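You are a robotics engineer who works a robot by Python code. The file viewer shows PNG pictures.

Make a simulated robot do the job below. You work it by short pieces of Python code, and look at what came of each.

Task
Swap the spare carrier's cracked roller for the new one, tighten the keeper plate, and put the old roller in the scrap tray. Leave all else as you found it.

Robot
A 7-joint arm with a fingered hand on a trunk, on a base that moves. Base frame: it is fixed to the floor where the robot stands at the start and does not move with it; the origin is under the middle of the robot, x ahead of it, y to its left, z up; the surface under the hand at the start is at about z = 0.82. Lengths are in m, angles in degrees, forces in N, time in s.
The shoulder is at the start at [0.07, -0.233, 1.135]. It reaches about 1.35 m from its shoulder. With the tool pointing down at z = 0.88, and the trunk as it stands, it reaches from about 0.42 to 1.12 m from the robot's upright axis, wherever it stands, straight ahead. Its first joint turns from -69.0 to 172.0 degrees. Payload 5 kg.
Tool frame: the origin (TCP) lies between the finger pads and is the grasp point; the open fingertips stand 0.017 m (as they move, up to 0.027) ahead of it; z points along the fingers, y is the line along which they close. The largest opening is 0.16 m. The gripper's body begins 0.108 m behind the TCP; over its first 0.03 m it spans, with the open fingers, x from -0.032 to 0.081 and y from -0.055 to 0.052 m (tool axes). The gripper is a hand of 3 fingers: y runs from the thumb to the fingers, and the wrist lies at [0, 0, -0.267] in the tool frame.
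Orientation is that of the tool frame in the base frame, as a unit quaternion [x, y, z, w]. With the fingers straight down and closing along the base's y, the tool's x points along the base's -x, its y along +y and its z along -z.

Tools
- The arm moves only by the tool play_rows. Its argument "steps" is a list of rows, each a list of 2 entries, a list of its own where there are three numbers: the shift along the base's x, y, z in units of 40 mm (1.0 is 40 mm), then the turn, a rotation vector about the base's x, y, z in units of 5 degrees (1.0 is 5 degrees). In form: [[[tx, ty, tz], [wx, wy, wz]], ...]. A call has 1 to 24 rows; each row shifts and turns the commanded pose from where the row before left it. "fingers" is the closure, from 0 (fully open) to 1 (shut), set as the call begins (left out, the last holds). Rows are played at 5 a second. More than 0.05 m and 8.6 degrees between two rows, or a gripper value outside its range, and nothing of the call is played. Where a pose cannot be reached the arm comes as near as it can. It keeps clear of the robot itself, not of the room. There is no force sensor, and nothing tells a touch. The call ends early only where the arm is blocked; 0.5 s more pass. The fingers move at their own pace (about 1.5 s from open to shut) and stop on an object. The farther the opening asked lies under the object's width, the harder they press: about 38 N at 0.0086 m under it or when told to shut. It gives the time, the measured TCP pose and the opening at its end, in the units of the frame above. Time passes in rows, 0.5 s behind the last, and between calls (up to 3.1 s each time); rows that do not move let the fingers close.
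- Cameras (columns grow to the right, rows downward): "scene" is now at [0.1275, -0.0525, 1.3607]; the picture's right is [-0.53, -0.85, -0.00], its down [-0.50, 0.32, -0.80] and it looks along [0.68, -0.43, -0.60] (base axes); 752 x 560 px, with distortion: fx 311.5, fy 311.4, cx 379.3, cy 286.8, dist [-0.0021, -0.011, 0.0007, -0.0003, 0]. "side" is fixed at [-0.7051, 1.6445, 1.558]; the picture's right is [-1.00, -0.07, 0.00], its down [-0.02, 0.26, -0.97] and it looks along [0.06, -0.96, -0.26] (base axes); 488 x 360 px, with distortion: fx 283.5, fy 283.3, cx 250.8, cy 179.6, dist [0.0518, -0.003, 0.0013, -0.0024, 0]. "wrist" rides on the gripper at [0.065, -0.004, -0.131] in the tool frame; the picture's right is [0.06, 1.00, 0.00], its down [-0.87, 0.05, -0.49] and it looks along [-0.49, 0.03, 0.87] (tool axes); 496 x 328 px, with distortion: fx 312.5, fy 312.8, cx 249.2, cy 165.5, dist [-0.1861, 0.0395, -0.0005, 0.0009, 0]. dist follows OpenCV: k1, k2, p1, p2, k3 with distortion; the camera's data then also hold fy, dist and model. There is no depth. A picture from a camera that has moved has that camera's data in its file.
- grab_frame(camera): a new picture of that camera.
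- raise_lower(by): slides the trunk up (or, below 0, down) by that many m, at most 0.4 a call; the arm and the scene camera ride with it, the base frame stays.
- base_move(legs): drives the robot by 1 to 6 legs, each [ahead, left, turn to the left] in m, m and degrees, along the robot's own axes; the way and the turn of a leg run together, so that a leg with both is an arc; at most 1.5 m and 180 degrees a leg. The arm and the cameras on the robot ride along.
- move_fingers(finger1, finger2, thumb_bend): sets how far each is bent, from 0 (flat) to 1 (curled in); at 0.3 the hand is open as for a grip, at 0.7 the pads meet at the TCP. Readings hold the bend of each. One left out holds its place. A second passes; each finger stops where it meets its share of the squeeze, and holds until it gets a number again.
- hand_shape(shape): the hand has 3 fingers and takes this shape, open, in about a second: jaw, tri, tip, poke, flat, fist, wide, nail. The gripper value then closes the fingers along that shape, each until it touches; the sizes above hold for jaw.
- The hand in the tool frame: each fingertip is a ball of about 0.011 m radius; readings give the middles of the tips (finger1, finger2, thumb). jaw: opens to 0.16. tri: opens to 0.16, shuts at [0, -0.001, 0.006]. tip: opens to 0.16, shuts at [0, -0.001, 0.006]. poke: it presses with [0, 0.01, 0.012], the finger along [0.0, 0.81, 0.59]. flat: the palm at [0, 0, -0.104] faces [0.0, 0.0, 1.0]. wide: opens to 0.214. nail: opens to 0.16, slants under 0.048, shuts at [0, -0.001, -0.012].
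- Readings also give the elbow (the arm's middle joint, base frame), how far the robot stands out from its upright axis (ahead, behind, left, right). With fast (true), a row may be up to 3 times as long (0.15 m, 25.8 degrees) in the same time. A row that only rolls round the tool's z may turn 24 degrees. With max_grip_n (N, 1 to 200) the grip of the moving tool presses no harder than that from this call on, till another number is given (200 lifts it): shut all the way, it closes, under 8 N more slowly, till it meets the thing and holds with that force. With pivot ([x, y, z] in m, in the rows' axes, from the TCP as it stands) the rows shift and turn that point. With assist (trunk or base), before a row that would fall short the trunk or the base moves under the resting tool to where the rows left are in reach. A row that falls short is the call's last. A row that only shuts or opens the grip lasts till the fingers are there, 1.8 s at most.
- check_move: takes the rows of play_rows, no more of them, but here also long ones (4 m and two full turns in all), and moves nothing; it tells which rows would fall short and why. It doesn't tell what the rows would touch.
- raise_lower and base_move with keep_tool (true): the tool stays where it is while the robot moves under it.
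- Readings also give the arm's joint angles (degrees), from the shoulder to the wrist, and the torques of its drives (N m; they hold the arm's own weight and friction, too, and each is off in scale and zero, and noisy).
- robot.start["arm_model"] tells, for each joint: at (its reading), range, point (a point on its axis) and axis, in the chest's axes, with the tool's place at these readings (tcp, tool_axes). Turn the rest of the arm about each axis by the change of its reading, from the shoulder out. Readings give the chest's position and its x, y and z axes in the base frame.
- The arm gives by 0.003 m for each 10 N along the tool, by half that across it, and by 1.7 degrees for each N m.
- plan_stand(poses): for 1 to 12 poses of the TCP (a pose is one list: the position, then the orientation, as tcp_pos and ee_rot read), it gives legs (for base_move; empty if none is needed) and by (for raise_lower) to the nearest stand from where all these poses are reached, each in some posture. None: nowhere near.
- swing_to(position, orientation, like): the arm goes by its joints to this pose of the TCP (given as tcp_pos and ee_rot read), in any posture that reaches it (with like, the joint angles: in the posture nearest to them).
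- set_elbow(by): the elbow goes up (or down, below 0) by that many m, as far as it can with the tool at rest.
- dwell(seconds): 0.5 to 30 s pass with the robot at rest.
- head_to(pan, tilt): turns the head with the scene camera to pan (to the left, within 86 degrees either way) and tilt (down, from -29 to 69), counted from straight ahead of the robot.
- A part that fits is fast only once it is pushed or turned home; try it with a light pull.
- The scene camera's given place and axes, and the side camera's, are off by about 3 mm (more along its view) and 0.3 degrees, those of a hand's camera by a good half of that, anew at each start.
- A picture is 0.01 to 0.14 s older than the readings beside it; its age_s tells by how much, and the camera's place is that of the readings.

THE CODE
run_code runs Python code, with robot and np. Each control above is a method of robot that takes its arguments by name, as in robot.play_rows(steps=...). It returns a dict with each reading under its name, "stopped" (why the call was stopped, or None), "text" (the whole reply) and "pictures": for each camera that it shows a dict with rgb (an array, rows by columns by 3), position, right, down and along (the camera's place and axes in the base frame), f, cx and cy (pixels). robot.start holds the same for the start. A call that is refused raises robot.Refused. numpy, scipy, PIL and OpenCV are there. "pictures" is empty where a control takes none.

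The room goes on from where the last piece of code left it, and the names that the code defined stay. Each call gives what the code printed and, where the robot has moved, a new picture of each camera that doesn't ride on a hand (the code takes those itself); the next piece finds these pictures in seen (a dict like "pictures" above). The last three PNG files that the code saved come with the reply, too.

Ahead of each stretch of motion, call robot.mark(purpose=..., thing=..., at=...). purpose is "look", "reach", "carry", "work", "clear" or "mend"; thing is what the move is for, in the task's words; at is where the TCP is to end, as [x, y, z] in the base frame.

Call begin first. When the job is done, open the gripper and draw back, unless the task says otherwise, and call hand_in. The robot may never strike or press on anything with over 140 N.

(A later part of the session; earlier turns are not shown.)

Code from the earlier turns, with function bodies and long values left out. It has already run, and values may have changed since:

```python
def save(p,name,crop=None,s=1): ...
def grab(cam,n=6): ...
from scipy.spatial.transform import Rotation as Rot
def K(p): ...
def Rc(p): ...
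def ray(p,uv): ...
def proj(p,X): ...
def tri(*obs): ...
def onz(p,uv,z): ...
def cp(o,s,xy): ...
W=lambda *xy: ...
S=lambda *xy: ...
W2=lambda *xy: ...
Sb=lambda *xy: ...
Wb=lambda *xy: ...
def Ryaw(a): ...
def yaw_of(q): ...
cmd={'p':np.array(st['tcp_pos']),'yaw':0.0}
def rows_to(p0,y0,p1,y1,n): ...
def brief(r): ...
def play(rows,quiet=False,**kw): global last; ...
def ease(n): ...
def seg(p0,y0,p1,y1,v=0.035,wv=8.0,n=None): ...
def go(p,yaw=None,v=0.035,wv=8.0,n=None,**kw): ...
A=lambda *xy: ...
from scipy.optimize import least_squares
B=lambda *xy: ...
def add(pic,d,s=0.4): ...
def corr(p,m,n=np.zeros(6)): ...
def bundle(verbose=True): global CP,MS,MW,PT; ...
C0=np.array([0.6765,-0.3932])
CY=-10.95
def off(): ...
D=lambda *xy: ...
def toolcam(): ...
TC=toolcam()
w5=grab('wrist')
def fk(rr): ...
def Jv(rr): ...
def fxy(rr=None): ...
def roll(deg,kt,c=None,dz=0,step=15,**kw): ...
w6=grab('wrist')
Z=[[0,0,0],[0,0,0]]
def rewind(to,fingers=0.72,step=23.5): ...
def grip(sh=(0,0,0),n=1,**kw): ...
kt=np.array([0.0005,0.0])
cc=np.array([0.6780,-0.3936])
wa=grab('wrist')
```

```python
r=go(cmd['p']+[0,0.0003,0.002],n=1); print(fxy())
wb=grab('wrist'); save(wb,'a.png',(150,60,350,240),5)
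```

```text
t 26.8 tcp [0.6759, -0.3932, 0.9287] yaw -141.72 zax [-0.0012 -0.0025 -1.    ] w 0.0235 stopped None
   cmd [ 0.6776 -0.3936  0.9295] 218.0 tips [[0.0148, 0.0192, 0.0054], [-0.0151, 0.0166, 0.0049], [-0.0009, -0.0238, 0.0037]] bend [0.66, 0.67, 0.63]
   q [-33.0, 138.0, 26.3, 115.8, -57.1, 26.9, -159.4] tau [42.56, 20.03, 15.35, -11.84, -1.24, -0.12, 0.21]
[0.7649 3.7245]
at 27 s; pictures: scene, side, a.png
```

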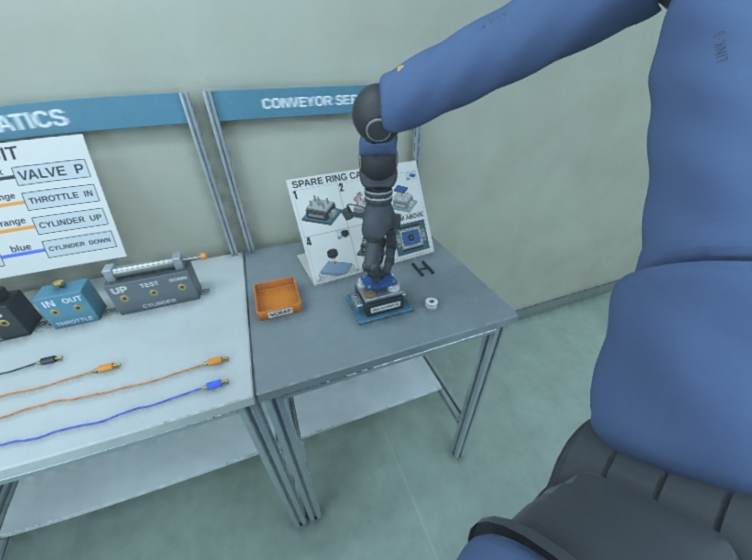

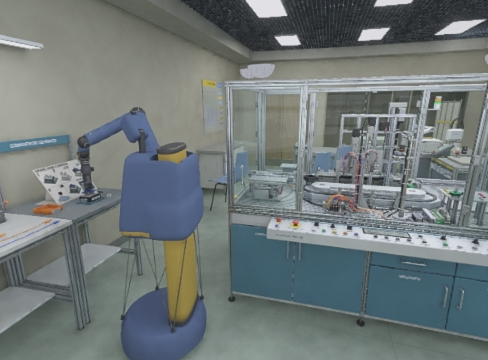

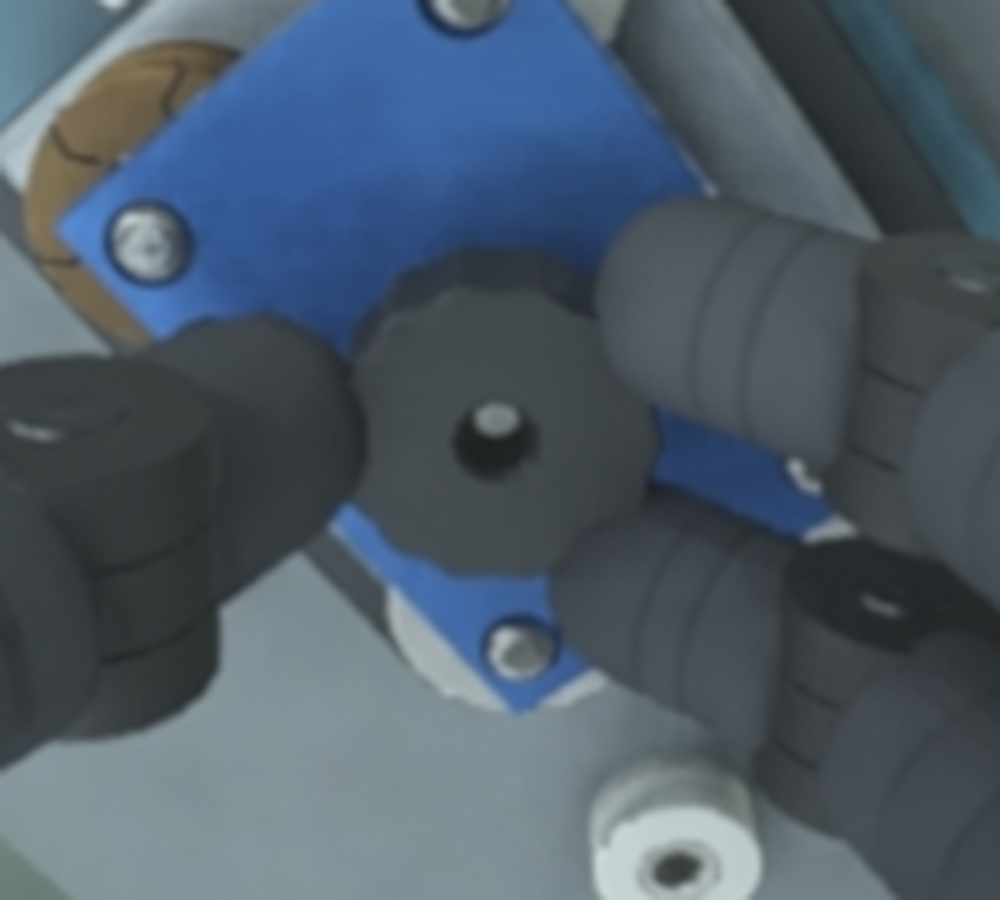

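```python
def rewind(to,dz=0,fingers=0.72,step=23.5,dxy=(0,0)):
    deg=to-cmd['yaw']; n=int(np.ceil(abs(deg)/step))+1
    first=[[[dxy[0]/0.04,dxy[1]/0.04,dz/0.04],[0,0,0]],Z] if (dz or np.any(dxy)) else [Z]
    return play(first+[[[0,0,0],[0,0,deg*f/5]] for f in ease(n)],fingers=fingers)
r=rewind(-104,dz=-0.003,dxy=(0,-0.0003))
r=grip(); print(fxy())
r=roll(322,kt,cc+[0,0.0002],dz=0.0032,step=18)
wa=grab('wrist'); save(wa,'a.png',(150,60,350,240),5)
```

```text
t 31.0 tcp [0.6763, -0.3945, 0.9287] yaw -103.97 zax [-0.004   0.0019 -1.    ] w 0.0467 stopped None
   cmd [ 0.6776 -0.3939  0.9265] -104.0 tips [[0.0157, 0.033, 0.0055], [-0.0146, 0.0326, 0.0066], [-0.0006, -0.0352, 0.0042]] bend [0.59, 0.59, 0.58]
   q [-41.5, 129.8, 41.8, 114.6, -71.1, 22.8, 159.6] tau [38.2, 18.75, 15.93, -6.83, -0.17, 0.27, 0.15]
t 32.5 tcp [0.6765, -0.3945, 0.9288] yaw -103.81 zax [-0.0025  0.0031 -1.    ] w 0.0236 stopped None
   cmd [ 0.6776 -0.3939  0.9265] -104.0 tips [[0.0152, 0.023, 0.006], [-0.0152, 0.0176, 0.0069], [0.0, -0.0257, 0.0046]] bend [0.64, 0.66, 0.63]
   q [-41.5, 129.8, 41.9, 114.6, -71.1, 22.8, 159.4] tau [38.35, 19.38, 15.85, -6.33, -0.23, 0.48, 0.21]
[ 1.103  -0.1146]
t 36.9 tcp [0.6744, -0.3922, 0.9295] yaw -141.72 zax [-0.0019 -0.0007 -1.    ] w 0.0221 stopped None
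   cmd [ 0.6776 -0.3937  0.9297] 218.0 tips [[0.0148, 0.0197, 0.0066], [-0.0151, 0.0161, 0.0045], [0.0, -0.0223, 0.0045]] bend [0.66, 0.68, 0.64]
   q [-32.6, 138.6, 25.3, 116.0, -56.0, 27.0, -159.2] tau [42.28, 19.75, 14.47, -13.16, -0.57, -0.97, 0.19]
   Fxy [-3.0263  3.6309]
at 37 s; pictures: scene, side, a.png
```

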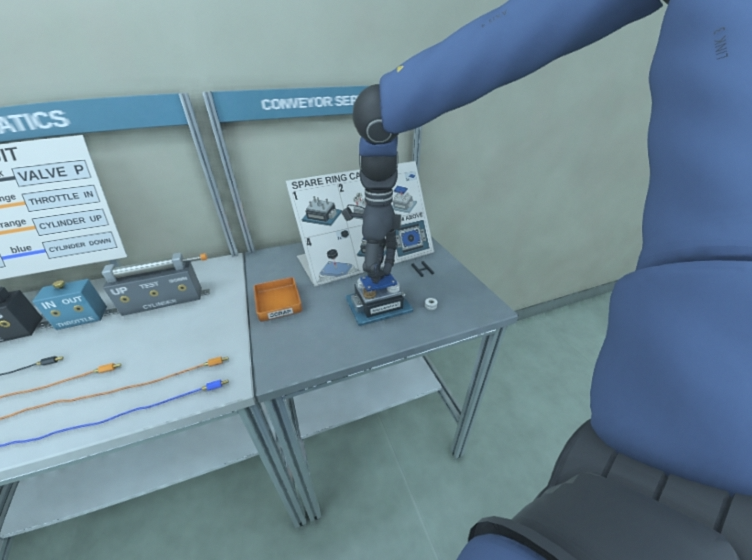

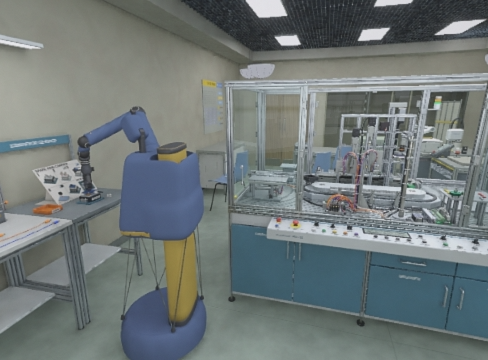

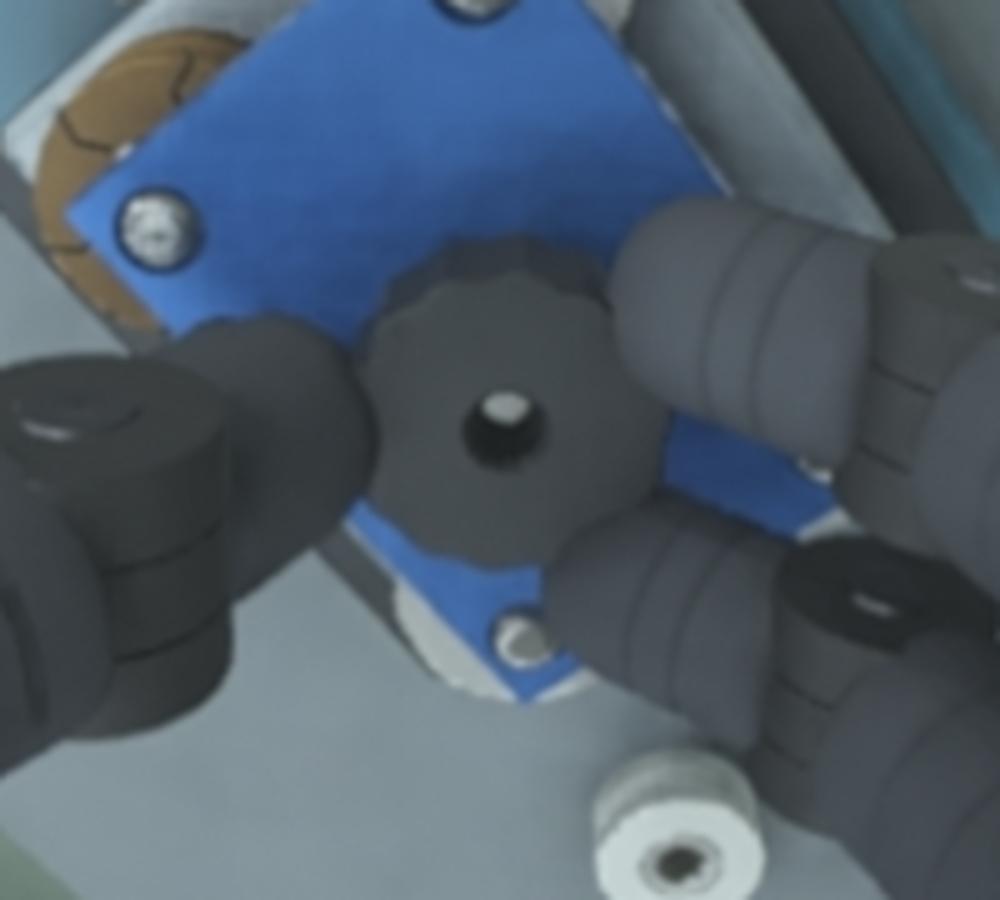

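```python
r=rewind(-104,dz=-0.0024)
wr=grab('wrist'); save(wr,'b.png',(150,60,350,240),5)
r=grip(); print(fxy())
r=roll(322,kt,cc+[0,0.0002],dz=0.0032,step=18)
wa=grab('wrist'); save(wa,'a.png',(150,60,350,240),5)
```

```text
t 41.0 tcp [0.6761, -0.3948, 0.9301] yaw -104.13 zax [ 0.  0. -1.] w 0.0456 stopped None
   cmd [ 0.6776 -0.3937  0.9273] -104.0 tips [[0.0152, 0.0333, 0.0059], [-0.0145, 0.033, 0.0057], [-0.0001, -0.0337, 0.0055]] bend [0.59, 0.59, 0.59]
   q [-42.3, 129.3, 43.3, 114.5, -72.3, 22.5, 159.4] tau [38.31, 18.79, 16.18, -6.54, -0.12, 0.09, 0.17]
t 42.5 tcp [0.6761, -0.3945, 0.9301] yaw -103.97 zax [ 0.  0. -1.] w 0.0238 stopped None
   cmd [ 0.6776 -0.3937  0.9273] -104.0 tips [[0.0149, 0.0211, 0.0065], [-0.0152, 0.0197, 0.0059], [-0.0002, -0.0262, 0.0052]] bend [0.64, 0.65, 0.63]
   q [-42.3, 129.3, 43.4, 114.5, -72.3, 22.5, 159.3] tau [38.08, 18.52, 15.97, -6.77, -0.18, 0.43, 0.16]
[ 0.8646 -0.133 ]
t 46.8 tcp [0.675, -0.3928, 0.932] yaw -141.83 zax [-0.0031 -0.0032 -1.    ] w 0.0223 stopped None
   cmd [ 0.6776 -0.3937  0.9305] 218.0 tips [[0.0149, 0.0188, 0.0059], [-0.015, 0.017, 0.0066], [-0.0003, -0.0223, 0.0039]] bend [0.66, 0.67, 0.63]
   q [-33.3, 137.5, 27.2, 115.7, -58.1, 26.9, -159.7] tau [43.44, 21.1, 16.41, -11.89, -0.34, -0.59, 0.2]
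   Fxy [-2.1345  2.3283]
at 47 s; pictures: scene, side, b.png, a.png
```

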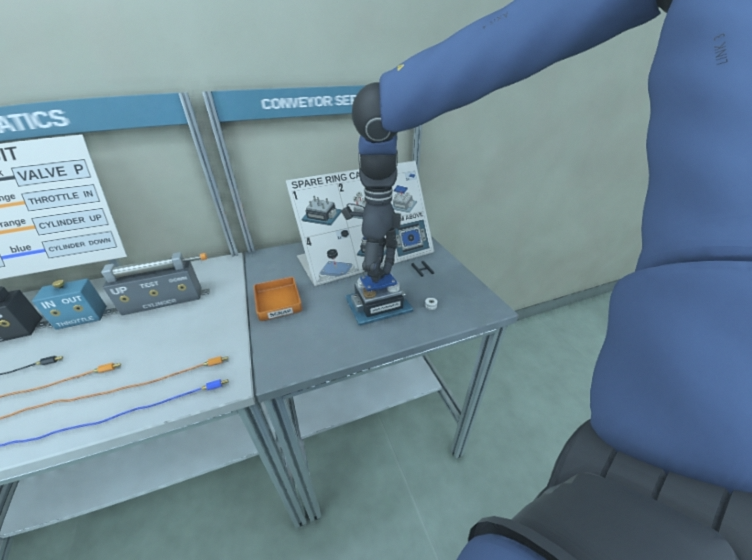

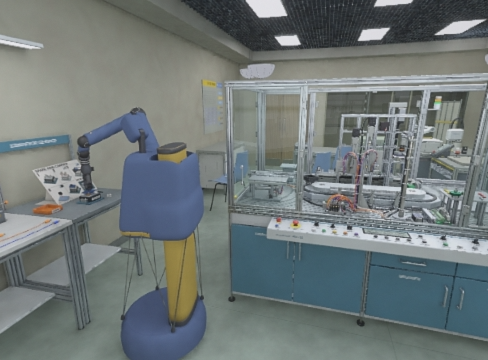

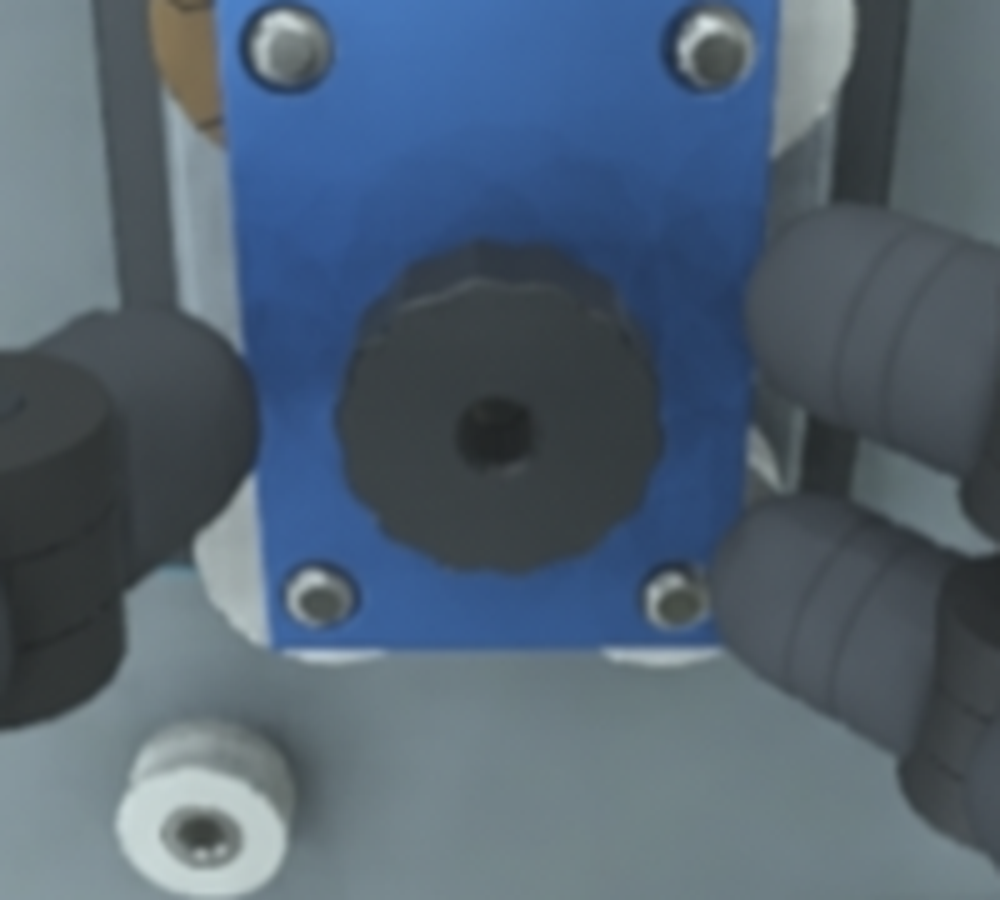

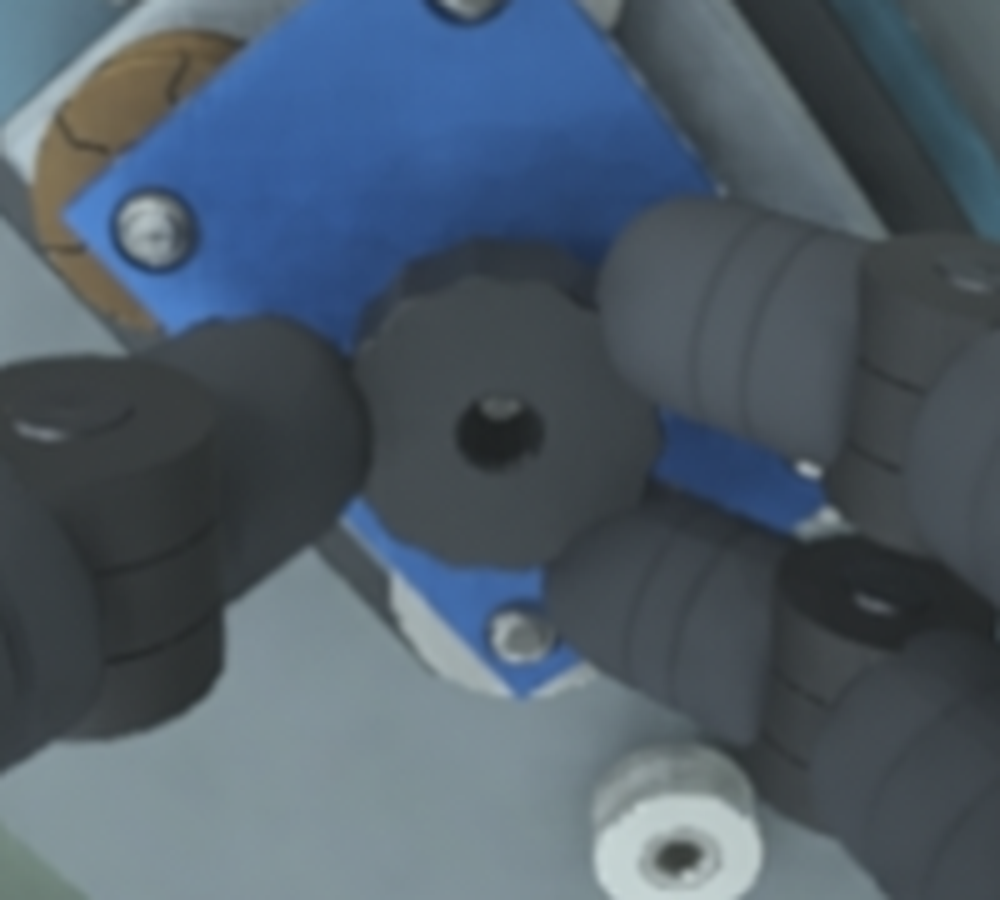

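```python
TURN=318+322*3
def stroke(dz0=-0.0022):
    global TURN,wa,wr
    r=rewind(-104,dz=dz0); wr=grab('wrist',3)
    r=grip()
    r=roll(322,kt,cc+[0,0.0002],dz=0.0032,step=18); TURN+=322
    wa=grab('wrist'); return r
for i in range(2):
    r=stroke(); save(wa,'ab'[i]+'.png',(150,60,350,240),5)
    if r['joint torques'][0]<40.0: break
print(TURN/360)
```

```text
t 50.9 tcp [0.6769, -0.3932, 0.9329] yaw -103.97 zax [-0.0028  0.0003 -1.    ] w 0.0453 stopped None
   cmd [ 0.6776 -0.3937  0.9283] -104.0 tips [[0.0154, 0.0331, 0.0058], [-0.0148, 0.033, 0.0062], [-0.0002, -0.0344, 0.0053]] bend [0.59, 0.59, 0.59]
   q [-41.5, 129.9, 42.2, 114.5, -71.6, 23.0, 159.4] tau [37.84, 18.93, 16.4, -7.12, -0.11, 0.1, 0.21]
t 52.5 tcp [0.676, -0.3921, 0.9317] yaw -103.81 zax [-0.0028  0.0003 -1.    ] w 0.0214 stopped None
   cmd [ 0.6776 -0.3937  0.9283] -104.0 tips [[0.0157, 0.0201, 0.0058], [-0.014, 0.0177, 0.0061], [0.0004, -0.0233, 0.0036]] bend [0.65, 0.67, 0.64]
   q [-41.5, 129.8, 42.2, 114.6, -71.5, 22.9, 159.3] tau [38.41, 18.45, 16.31, -7.49, -0.19, -0.03, 0.2]
t 56.8 tcp [0.6759, -0.394, 0.9363] yaw -141.72 zax [-0.0007  0.0019 -1.    ] w 0.0206 stopped None
   cmd [ 0.6776 -0.3937  0.9315] 218.0 tips [[0.0155, 0.0191, 0.0063], [-0.0149, 0.0172, 0.0057], [0.0004, -0.0233, 0.0036]] bend [0.66, 0.67, 0.64]
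   q [-32.4, 138.3, 25.6, 115.7, -56.4, 27.5, -159.6] tau [37.7, 19.18, 12.69, -9.49, -0.47, -0.18, 0.28]
   Fxy [-0.6241  1.8623]
4.461111111111111
at 57 s; pictures: scene, side, a.png
```

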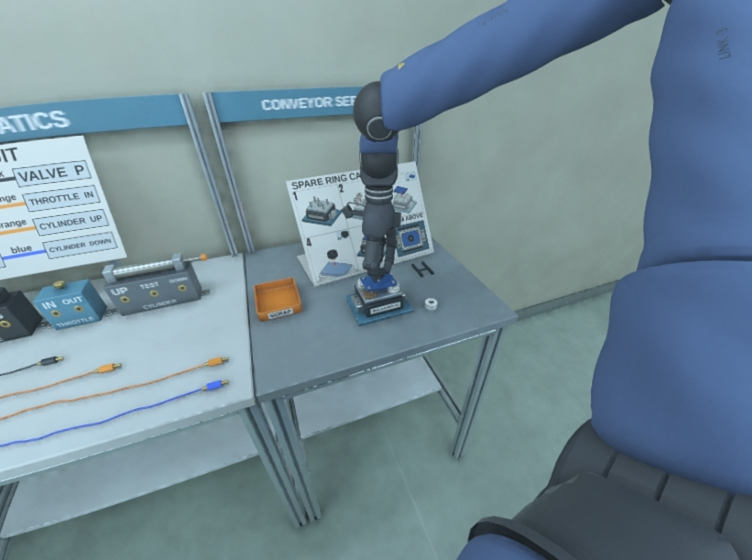

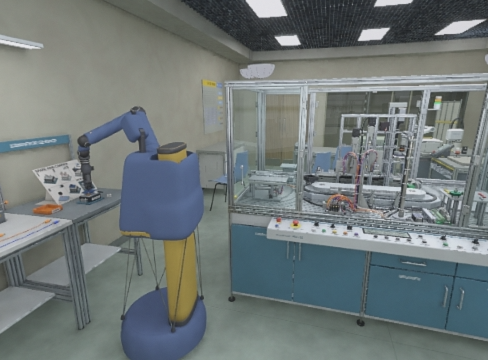

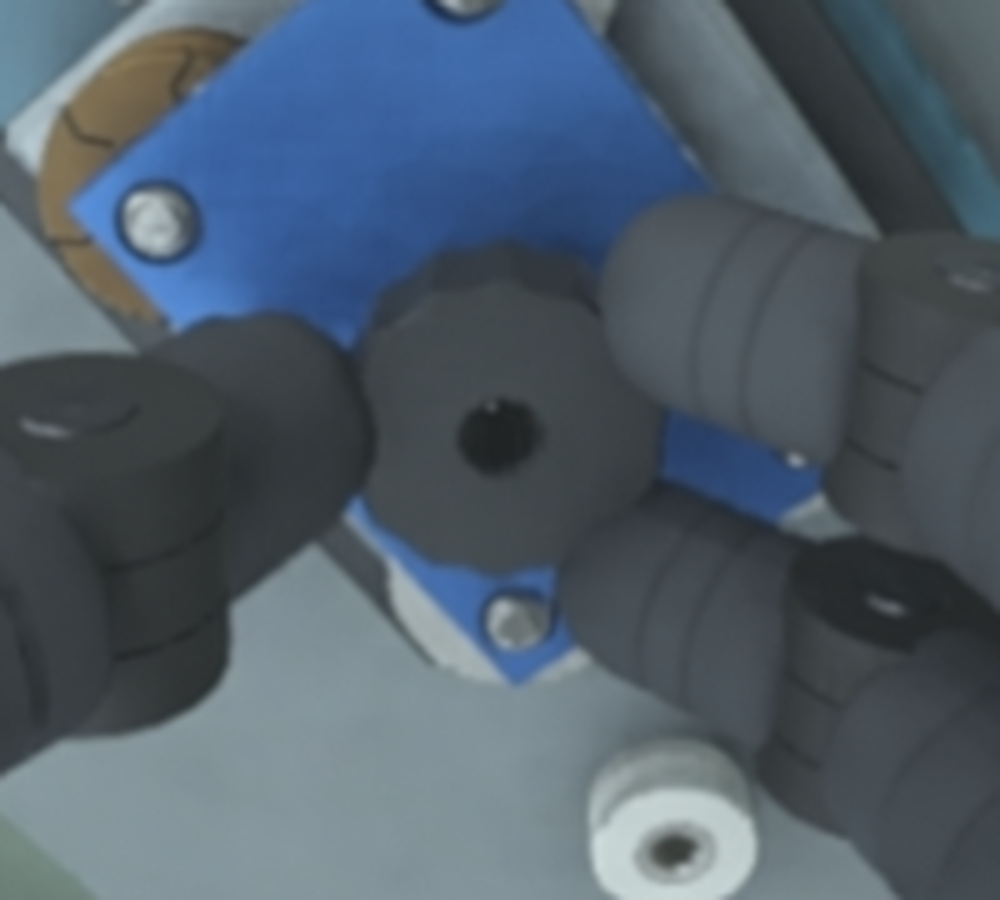

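```python
save(wr,'a.png',(150,40,350,240),5)
save(w5,'b.png',(165,5,265,105),10)
save(w6,'c.png',(185,0,285,100),10)
E=lambda *xy:cp((165,185),6,xy)
# rails: near rail (left), far rail (right); top centre of ends
for k,a,b in (('H_NL',W2(313,738),E(889,355)),('H_NR',W2(163,703),E(861,489)),('H_FR',W2(160,964),E(1208,487))):
    print(k,tri((CP['w0'],a),(CP['w2'],b)))
print('front edge',onz(CP['sc0'],(257,397),0.82),onz(CP['sc0'],(515,317),0.82),'left back',onz(CP['sc0'],(246,255),0.82))
```

```text
H_NL (array([ 0.7179, -0.5751,  0.8282]), [0.0006, 0.0006])
H_NR (array([ 0.7108, -0.6097,  0.8283]), [0.0006, 0.0006])
H_FR (array([ 0.7791, -0.6237,  0.8278]), [0.0001, 0.0001])
front edge [ 0.5659 -0.0417  0.82  ] [ 0.4473 -0.6667  0.82  ] left back [ 1.1418 -0.1562  0.82  ]
at 57 s; pictures: a.png, b.png, c.png
```

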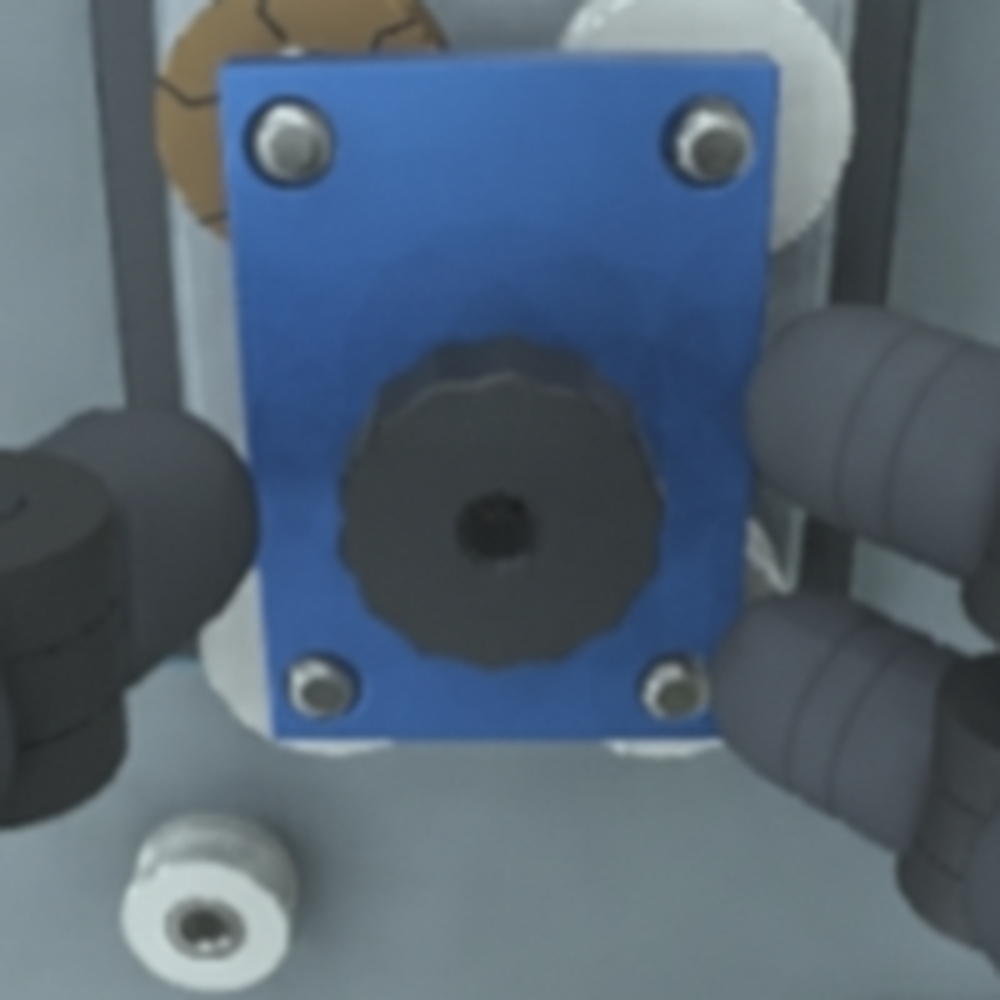

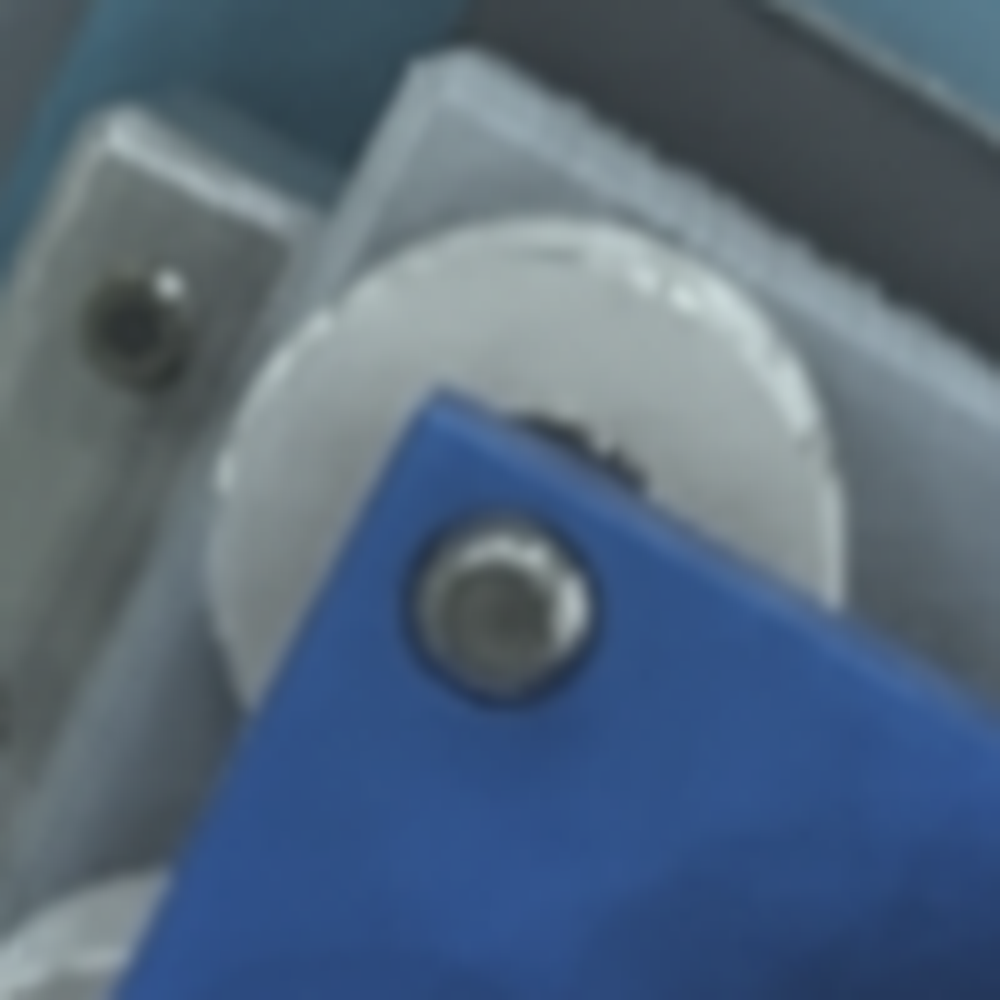

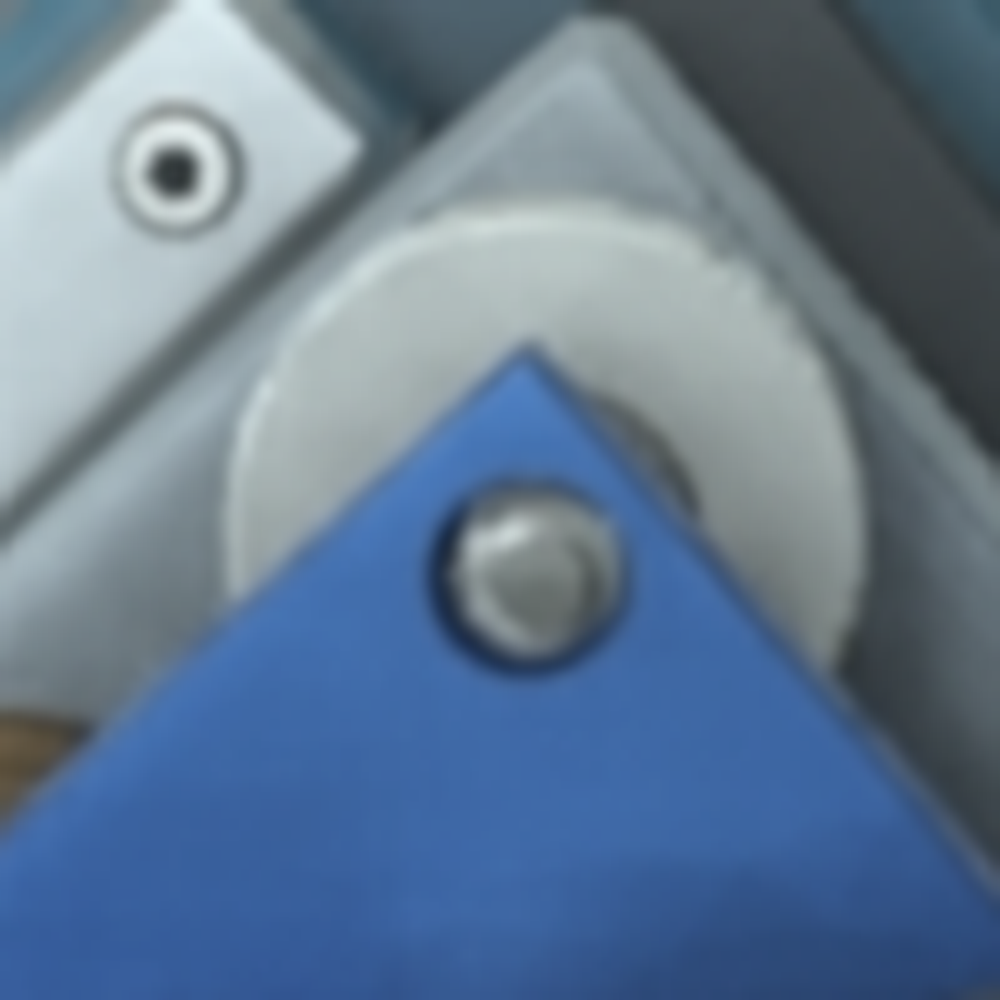

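```python
def cpt(a,b,z): # carrier frame: a ahead (short axis), b left (long axis)
    return np.r_[C0+Rot.from_euler('z',CY,degrees=True).apply([a,b,0])[:2],z]
PA,PB=0.0212,0.0322
PIN={'NL':cpt(-PA,PB,0.9067),'FL':cpt(PA,PB,0.9067),'NR':cpt(-PA,-PB,0.9067),'FR':cpt(PA,-PB,0.9067)}
def relocate(p,X,uv,sp=0.001,sr=0.002):
    def f(n): return np.r_[((proj(corr(p,MW,n),X)-np.array(uv))/0.3).ravel(),n[:3]/sp,n[3:]/sr]
    s=least_squares(f,np.zeros(6),x_scale=1e-3); c=corr(p,MW,s.x)
    Rt=Rc(c)@Rc(TC).T; tcp=c['position']-Rt@TC['position']
    print('shift',s.x,'res',(s.fun[:-6]*0.3).round(1),'tcp',tcp,'yaw',round(yaw_of(Rot.from_matrix(Rt).as_quat()),2),'z',Rt[:,2]); return c,tcp,Rt
F=lambda *xy:cp((150,40),5,xy)
c,tcp,Rt=relocate(wr,[PIN[k] for k in('NL','FL','NR','FR')],[F(290,150),F(716,154),F(322,695),F(680,697)])
for z in (0.925,0.927,0.929): print(z,onz(c,F(496,529),z))
robot.mark(purpose='carry',thing='keeper plate knob',at=[0.675,-0.25,0.842])
r=go(cmd['p']+[0,0.0002,0.024],n=4); print(fxy())
wa=grab('wrist'); save(wa,'a.png',None,2.5)
```

```text
shift [-0.      0.0016  0.0015 -0.0007  0.0002 -0.0037] res [ 0.6 -0.2  0.  -0.3 -0.3  0.2 -0.5  0.4] tcp [ 0.6761 -0.3927  0.933 ] yaw -104.0 z [-0.0032  0.0004 -1.    ]
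0.925 [ 0.6758 -0.3943  0.925 ]
0.927 [ 0.6759 -0.3933  0.927 ]
0.929 [ 0.6761 -0.3924  0.929 ]
t 58.0 tcp [0.6759, -0.394, 0.9598] yaw -141.93 zax [-0.0007  0.0019 -1.    ] w 0.0206 stopped None
   cmd [ 0.6776 -0.3935  0.9555] 218.0 tips [[0.0155, 0.0191, 0.0063], [-0.0149, 0.0172, 0.0057], [0.0004, -0.0233, 0.0036]] bend [0.66, 0.67, 0.64]
   q [-30.4, 138.8, 25.6, 115.2, -57.4, 29.6, -159.9] tau [36.35, 19.87, 13.45, -9.62, -0.13, 0.23, 0.21]
[0.1611 0.1886]
at 58 s; pictures: scene, side, a.png
```

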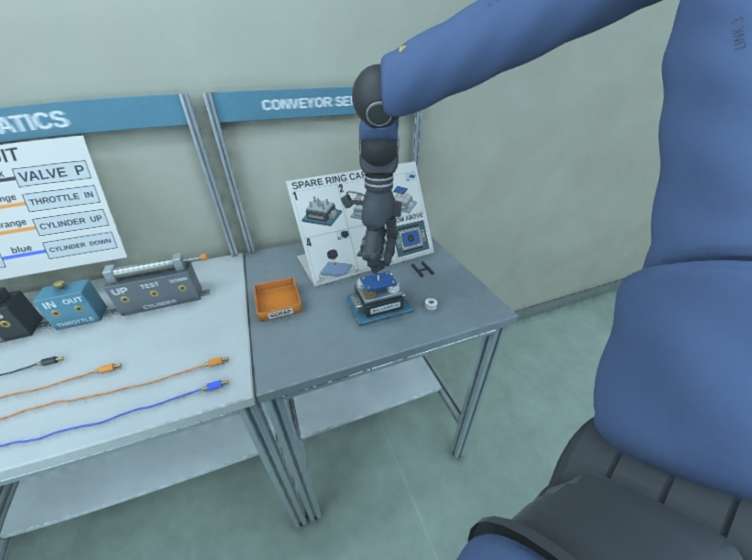

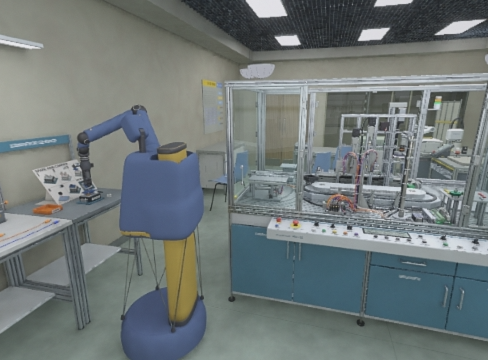

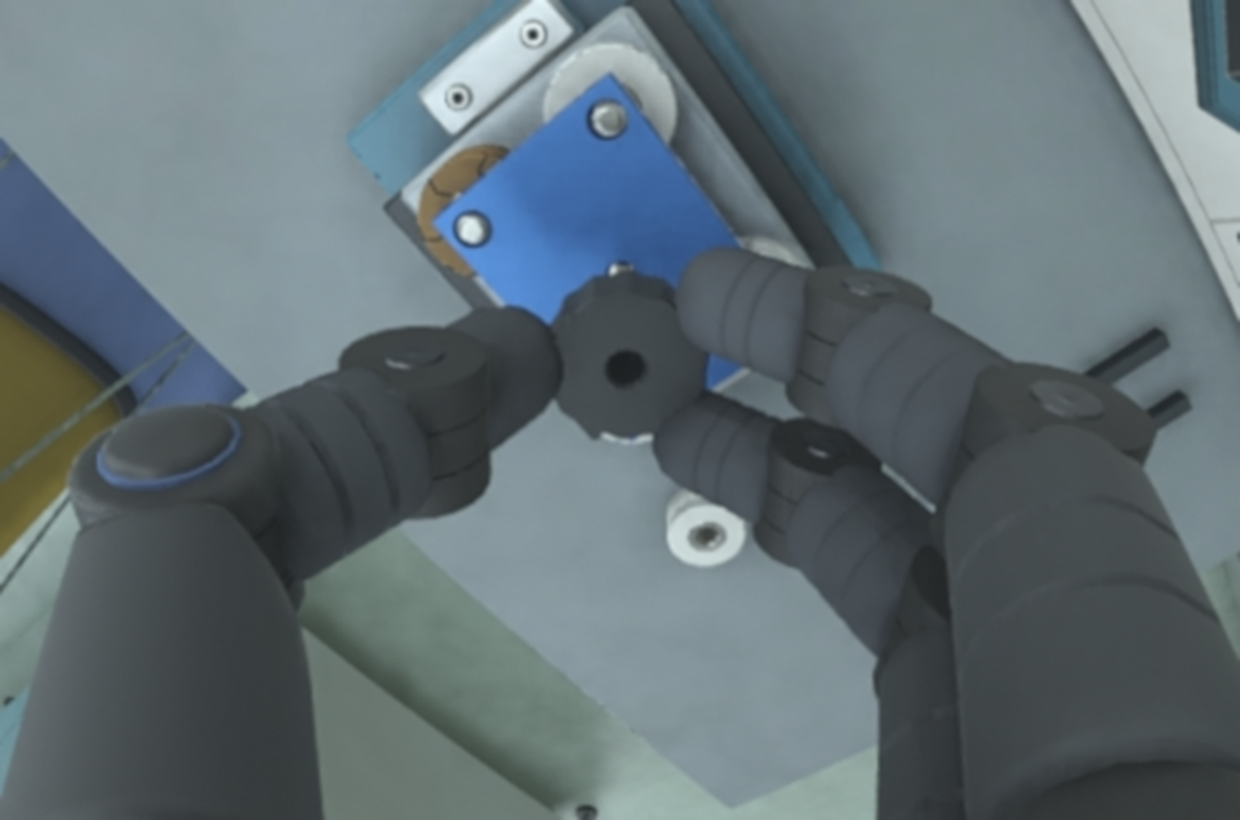

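```python
OFF=np.array([0.0017,0.0004,-0.0043])  # commanded minus measured, in free air
def path(wps,yaw=None,v=0.03,wv=8.0,rad=0.03,yspan=(0.0,1.0),slow_end=True,**kw):
    """flowing path through waypoints (measured coordinates), corners rounded"""
    Pn=[cmd['p'].copy()]+[np.array(w,float)+OFF for w in wps]; y0=cmd['yaw']; y1=y0 if yaw is None else yaw
    pl=[Pn[0]]
    for i in range(1,len(Pn)-1):
        a,b,c=Pn[i-1],Pn[i],Pn[i+1]; la,lc=np.linalg.norm(a-b),np.linalg.norm(c-b)
        ra=min(rad,la*(0.9 if i==1 else 0.5)); rc=min(rad,lc*(0.9 if i==len(Pn)-2 else 0.5))
        s,e=b+(a-b)/la*ra,b+(c-b)/lc*rc
        pl+=[(1-t)**2*s+2*t*(1-t)*b+t*t*e for t in np.linspace(0,1,9)]
    pl=np.array(pl+[Pn[-1]]); s=np.r_[0,np.cumsum(np.linalg.norm(np.diff(pl,axis=0),axis=1))]; L=s[-1]
    for n in range(2,25):
        w=np.ones(n)
        if n>=5: w[0]=0.35; w[1]=0.75; w[-1]=0.3; w[-2]=0.65
        elif n>=3: w[0]=w[-1]=0.6
        u=np.r_[0,np.cumsum(w)]/w.sum()
        Q=np.array([np.interp(u*L,s,pl[:,k]) for k in range(3)]).T
        Y=y0+(y1-y0)*np.clip((u-yspan[0])/(yspan[1]-yspan[0]),0,1)
        if np.linalg.norm(np.diff(Q,axis=0),axis=1).max()<=v and np.abs(np.diff(Y)).max()<=wv: break
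    rows=[[d/0.04,[0,0,dy/5]] for d,dy in zip(np.diff(Q,axis=0),np.diff(Y))]
    if np.abs(np.diff(Y)).max()>8.5: kw['fast']=True
    return play(rows,**kw)
KP=np.array([0.655,-0.24])
r=path([[KP[0],KP[1],0.955],[KP[0],KP[1],0.853]],yaw=130,rad=0.055,yspan=(0,0.85))
wk=grab('wrist'); save(wk,'a.png',None,2.5)
sc=grab('scene'); save(sc,'b.png',(260,240,445,355),6)
```

```text
t 61.4 tcp [0.6549, -0.2398, 0.8536] yaw 130.10 zax [-0.0018  0.0008 -1.    ] w 0.0206 stopped None
   cmd [ 0.6567 -0.2396  0.8487] 130.0 tips [[0.0155, 0.0191, 0.0063], [-0.0149, 0.0172, 0.0057], [0.0004, -0.0233, 0.0036]] bend [0.66, 0.67, 0.64]
   q [-51.1, 141.2, 46.8, 121.5, -61.1, 16.7, -54.4] tau [43.21, 9.13, 14.65, -6.03, -0.31, 0.19, 0.2]
at 61 s; pictures: scene, side, a.png, b.png
```

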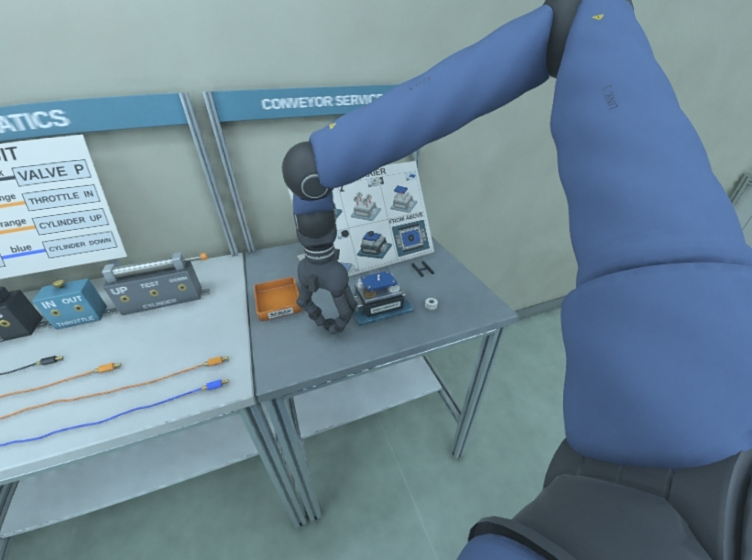

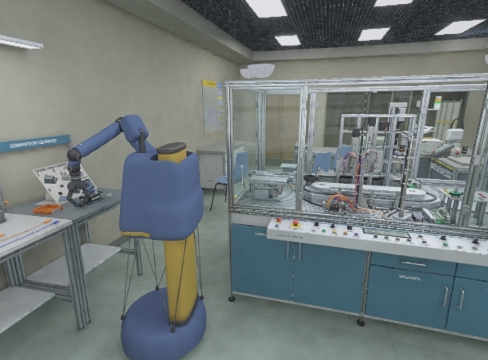

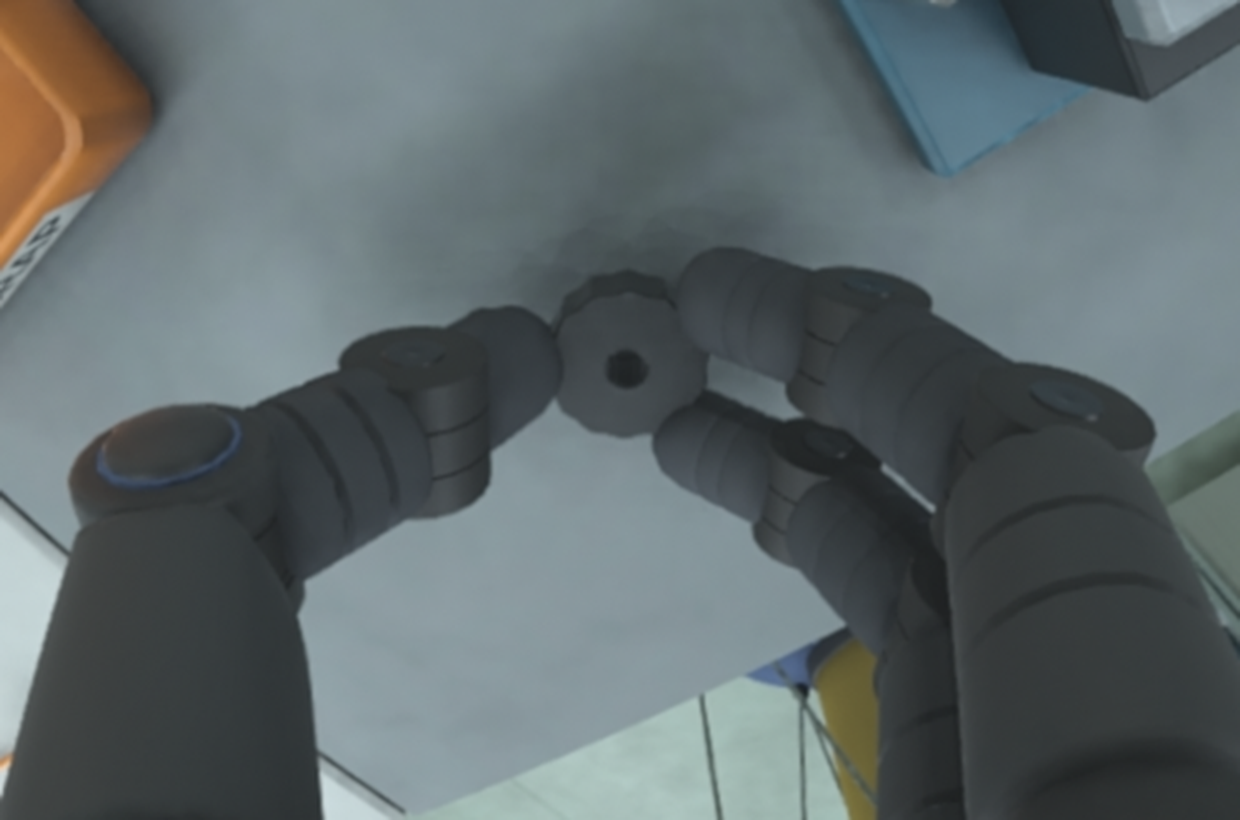

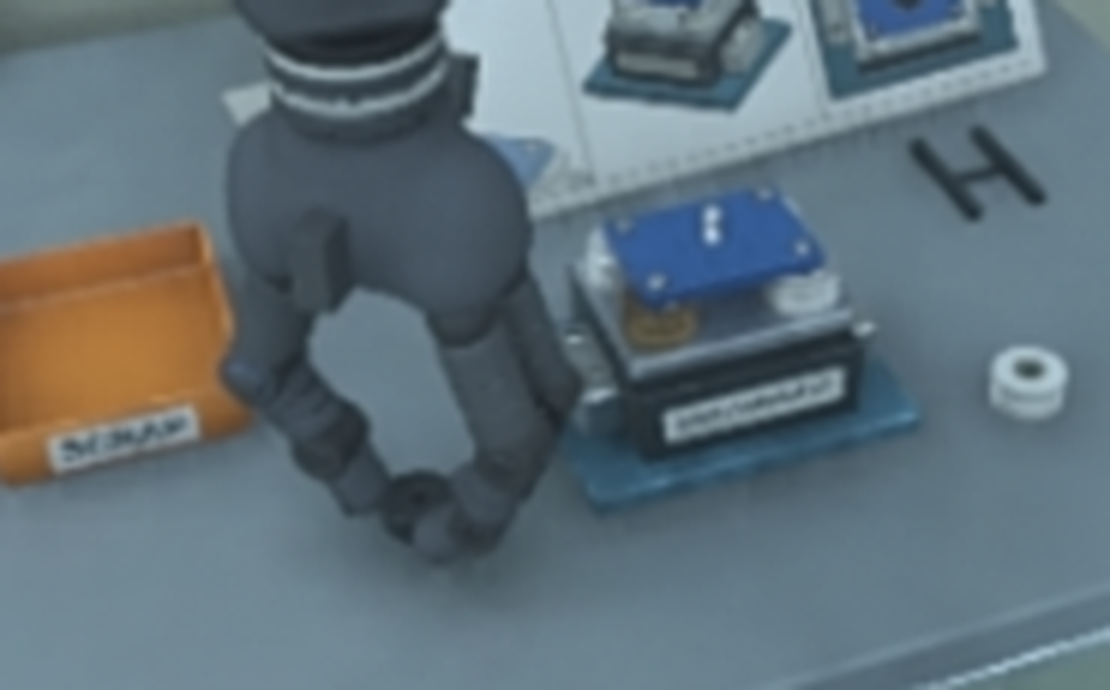

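```python
def dF(r0,r1=None):
    r1=r1 or last; J,_=Jv(r1); t=np.array(r1['joint torques'])-r0['joint torques']
    w=np.array([1,1,1,1,3,3,0.])[:,None]
    return -np.linalg.lstsq(J*w,t*w[:,0],rcond=None)[0]
r0=last
r=go(cmd['p']+[0,0,-0.0085],n=3); print(dF(r0))
```

```text
t 62.8 tcp [0.6558, -0.2405, 0.8429] yaw 130.10 zax [ 0. -0. -1.] w 0.0207 stopped None
   cmd [ 0.6567 -0.2396  0.8402] 130.0 tips [[0.0155, 0.0191, 0.0063], [-0.0149, 0.0172, 0.0057], [0.0004, -0.0233, 0.0036]] bend [0.66, 0.67, 0.64]
   q [-51.7, 141.3, 46.4, 121.6, -60.5, 15.8, -54.3] tau [42.63, 9.26, 14.63, -5.85, -0.08, 0.14, 0.16]
[-0.2673 -0.6158  1.1166]
at 63 s; pictures: scene, side
```

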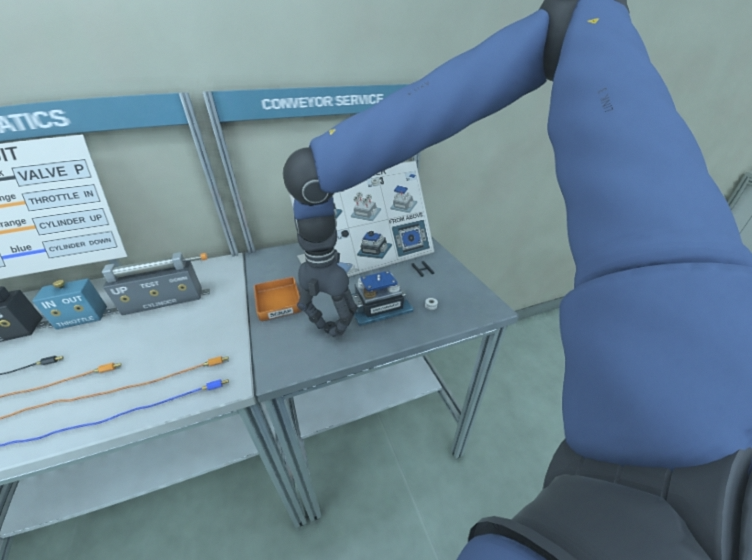

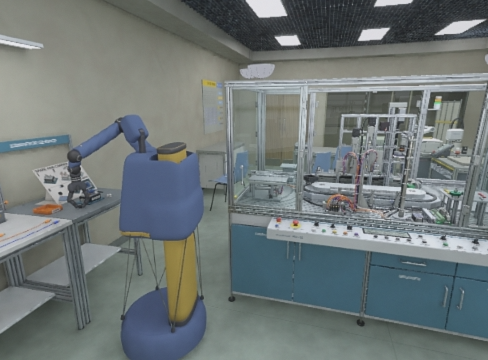

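```python
r=go(cmd['p']+[0,0,-0.0015],n=1); print(dF(r0))
wk=grab('wrist'); save(wk,'a.png',(150,60,350,240),5)
```

```text
t 63.2 tcp [0.6559, -0.2406, 0.8425] yaw 130.10 zax [ 0. -0. -1.] w 0.0209 stopped None
   cmd [ 0.6567 -0.2396  0.8387] 130.0 tips [[0.0155, 0.0191, 0.0063], [-0.0149, 0.0172, 0.0057], [0.0004, -0.0233, 0.0036]] bend [0.66, 0.67, 0.64]
   q [-51.7, 141.3, 46.4, 121.5, -60.5, 15.7, -54.3] tau [41.65, 9.31, 13.22, -5.62, -0.34, 0.15, 0.17]
[-0.1127  0.1768  3.0403]
at 63 s; pictures: scene, side, a.png
```

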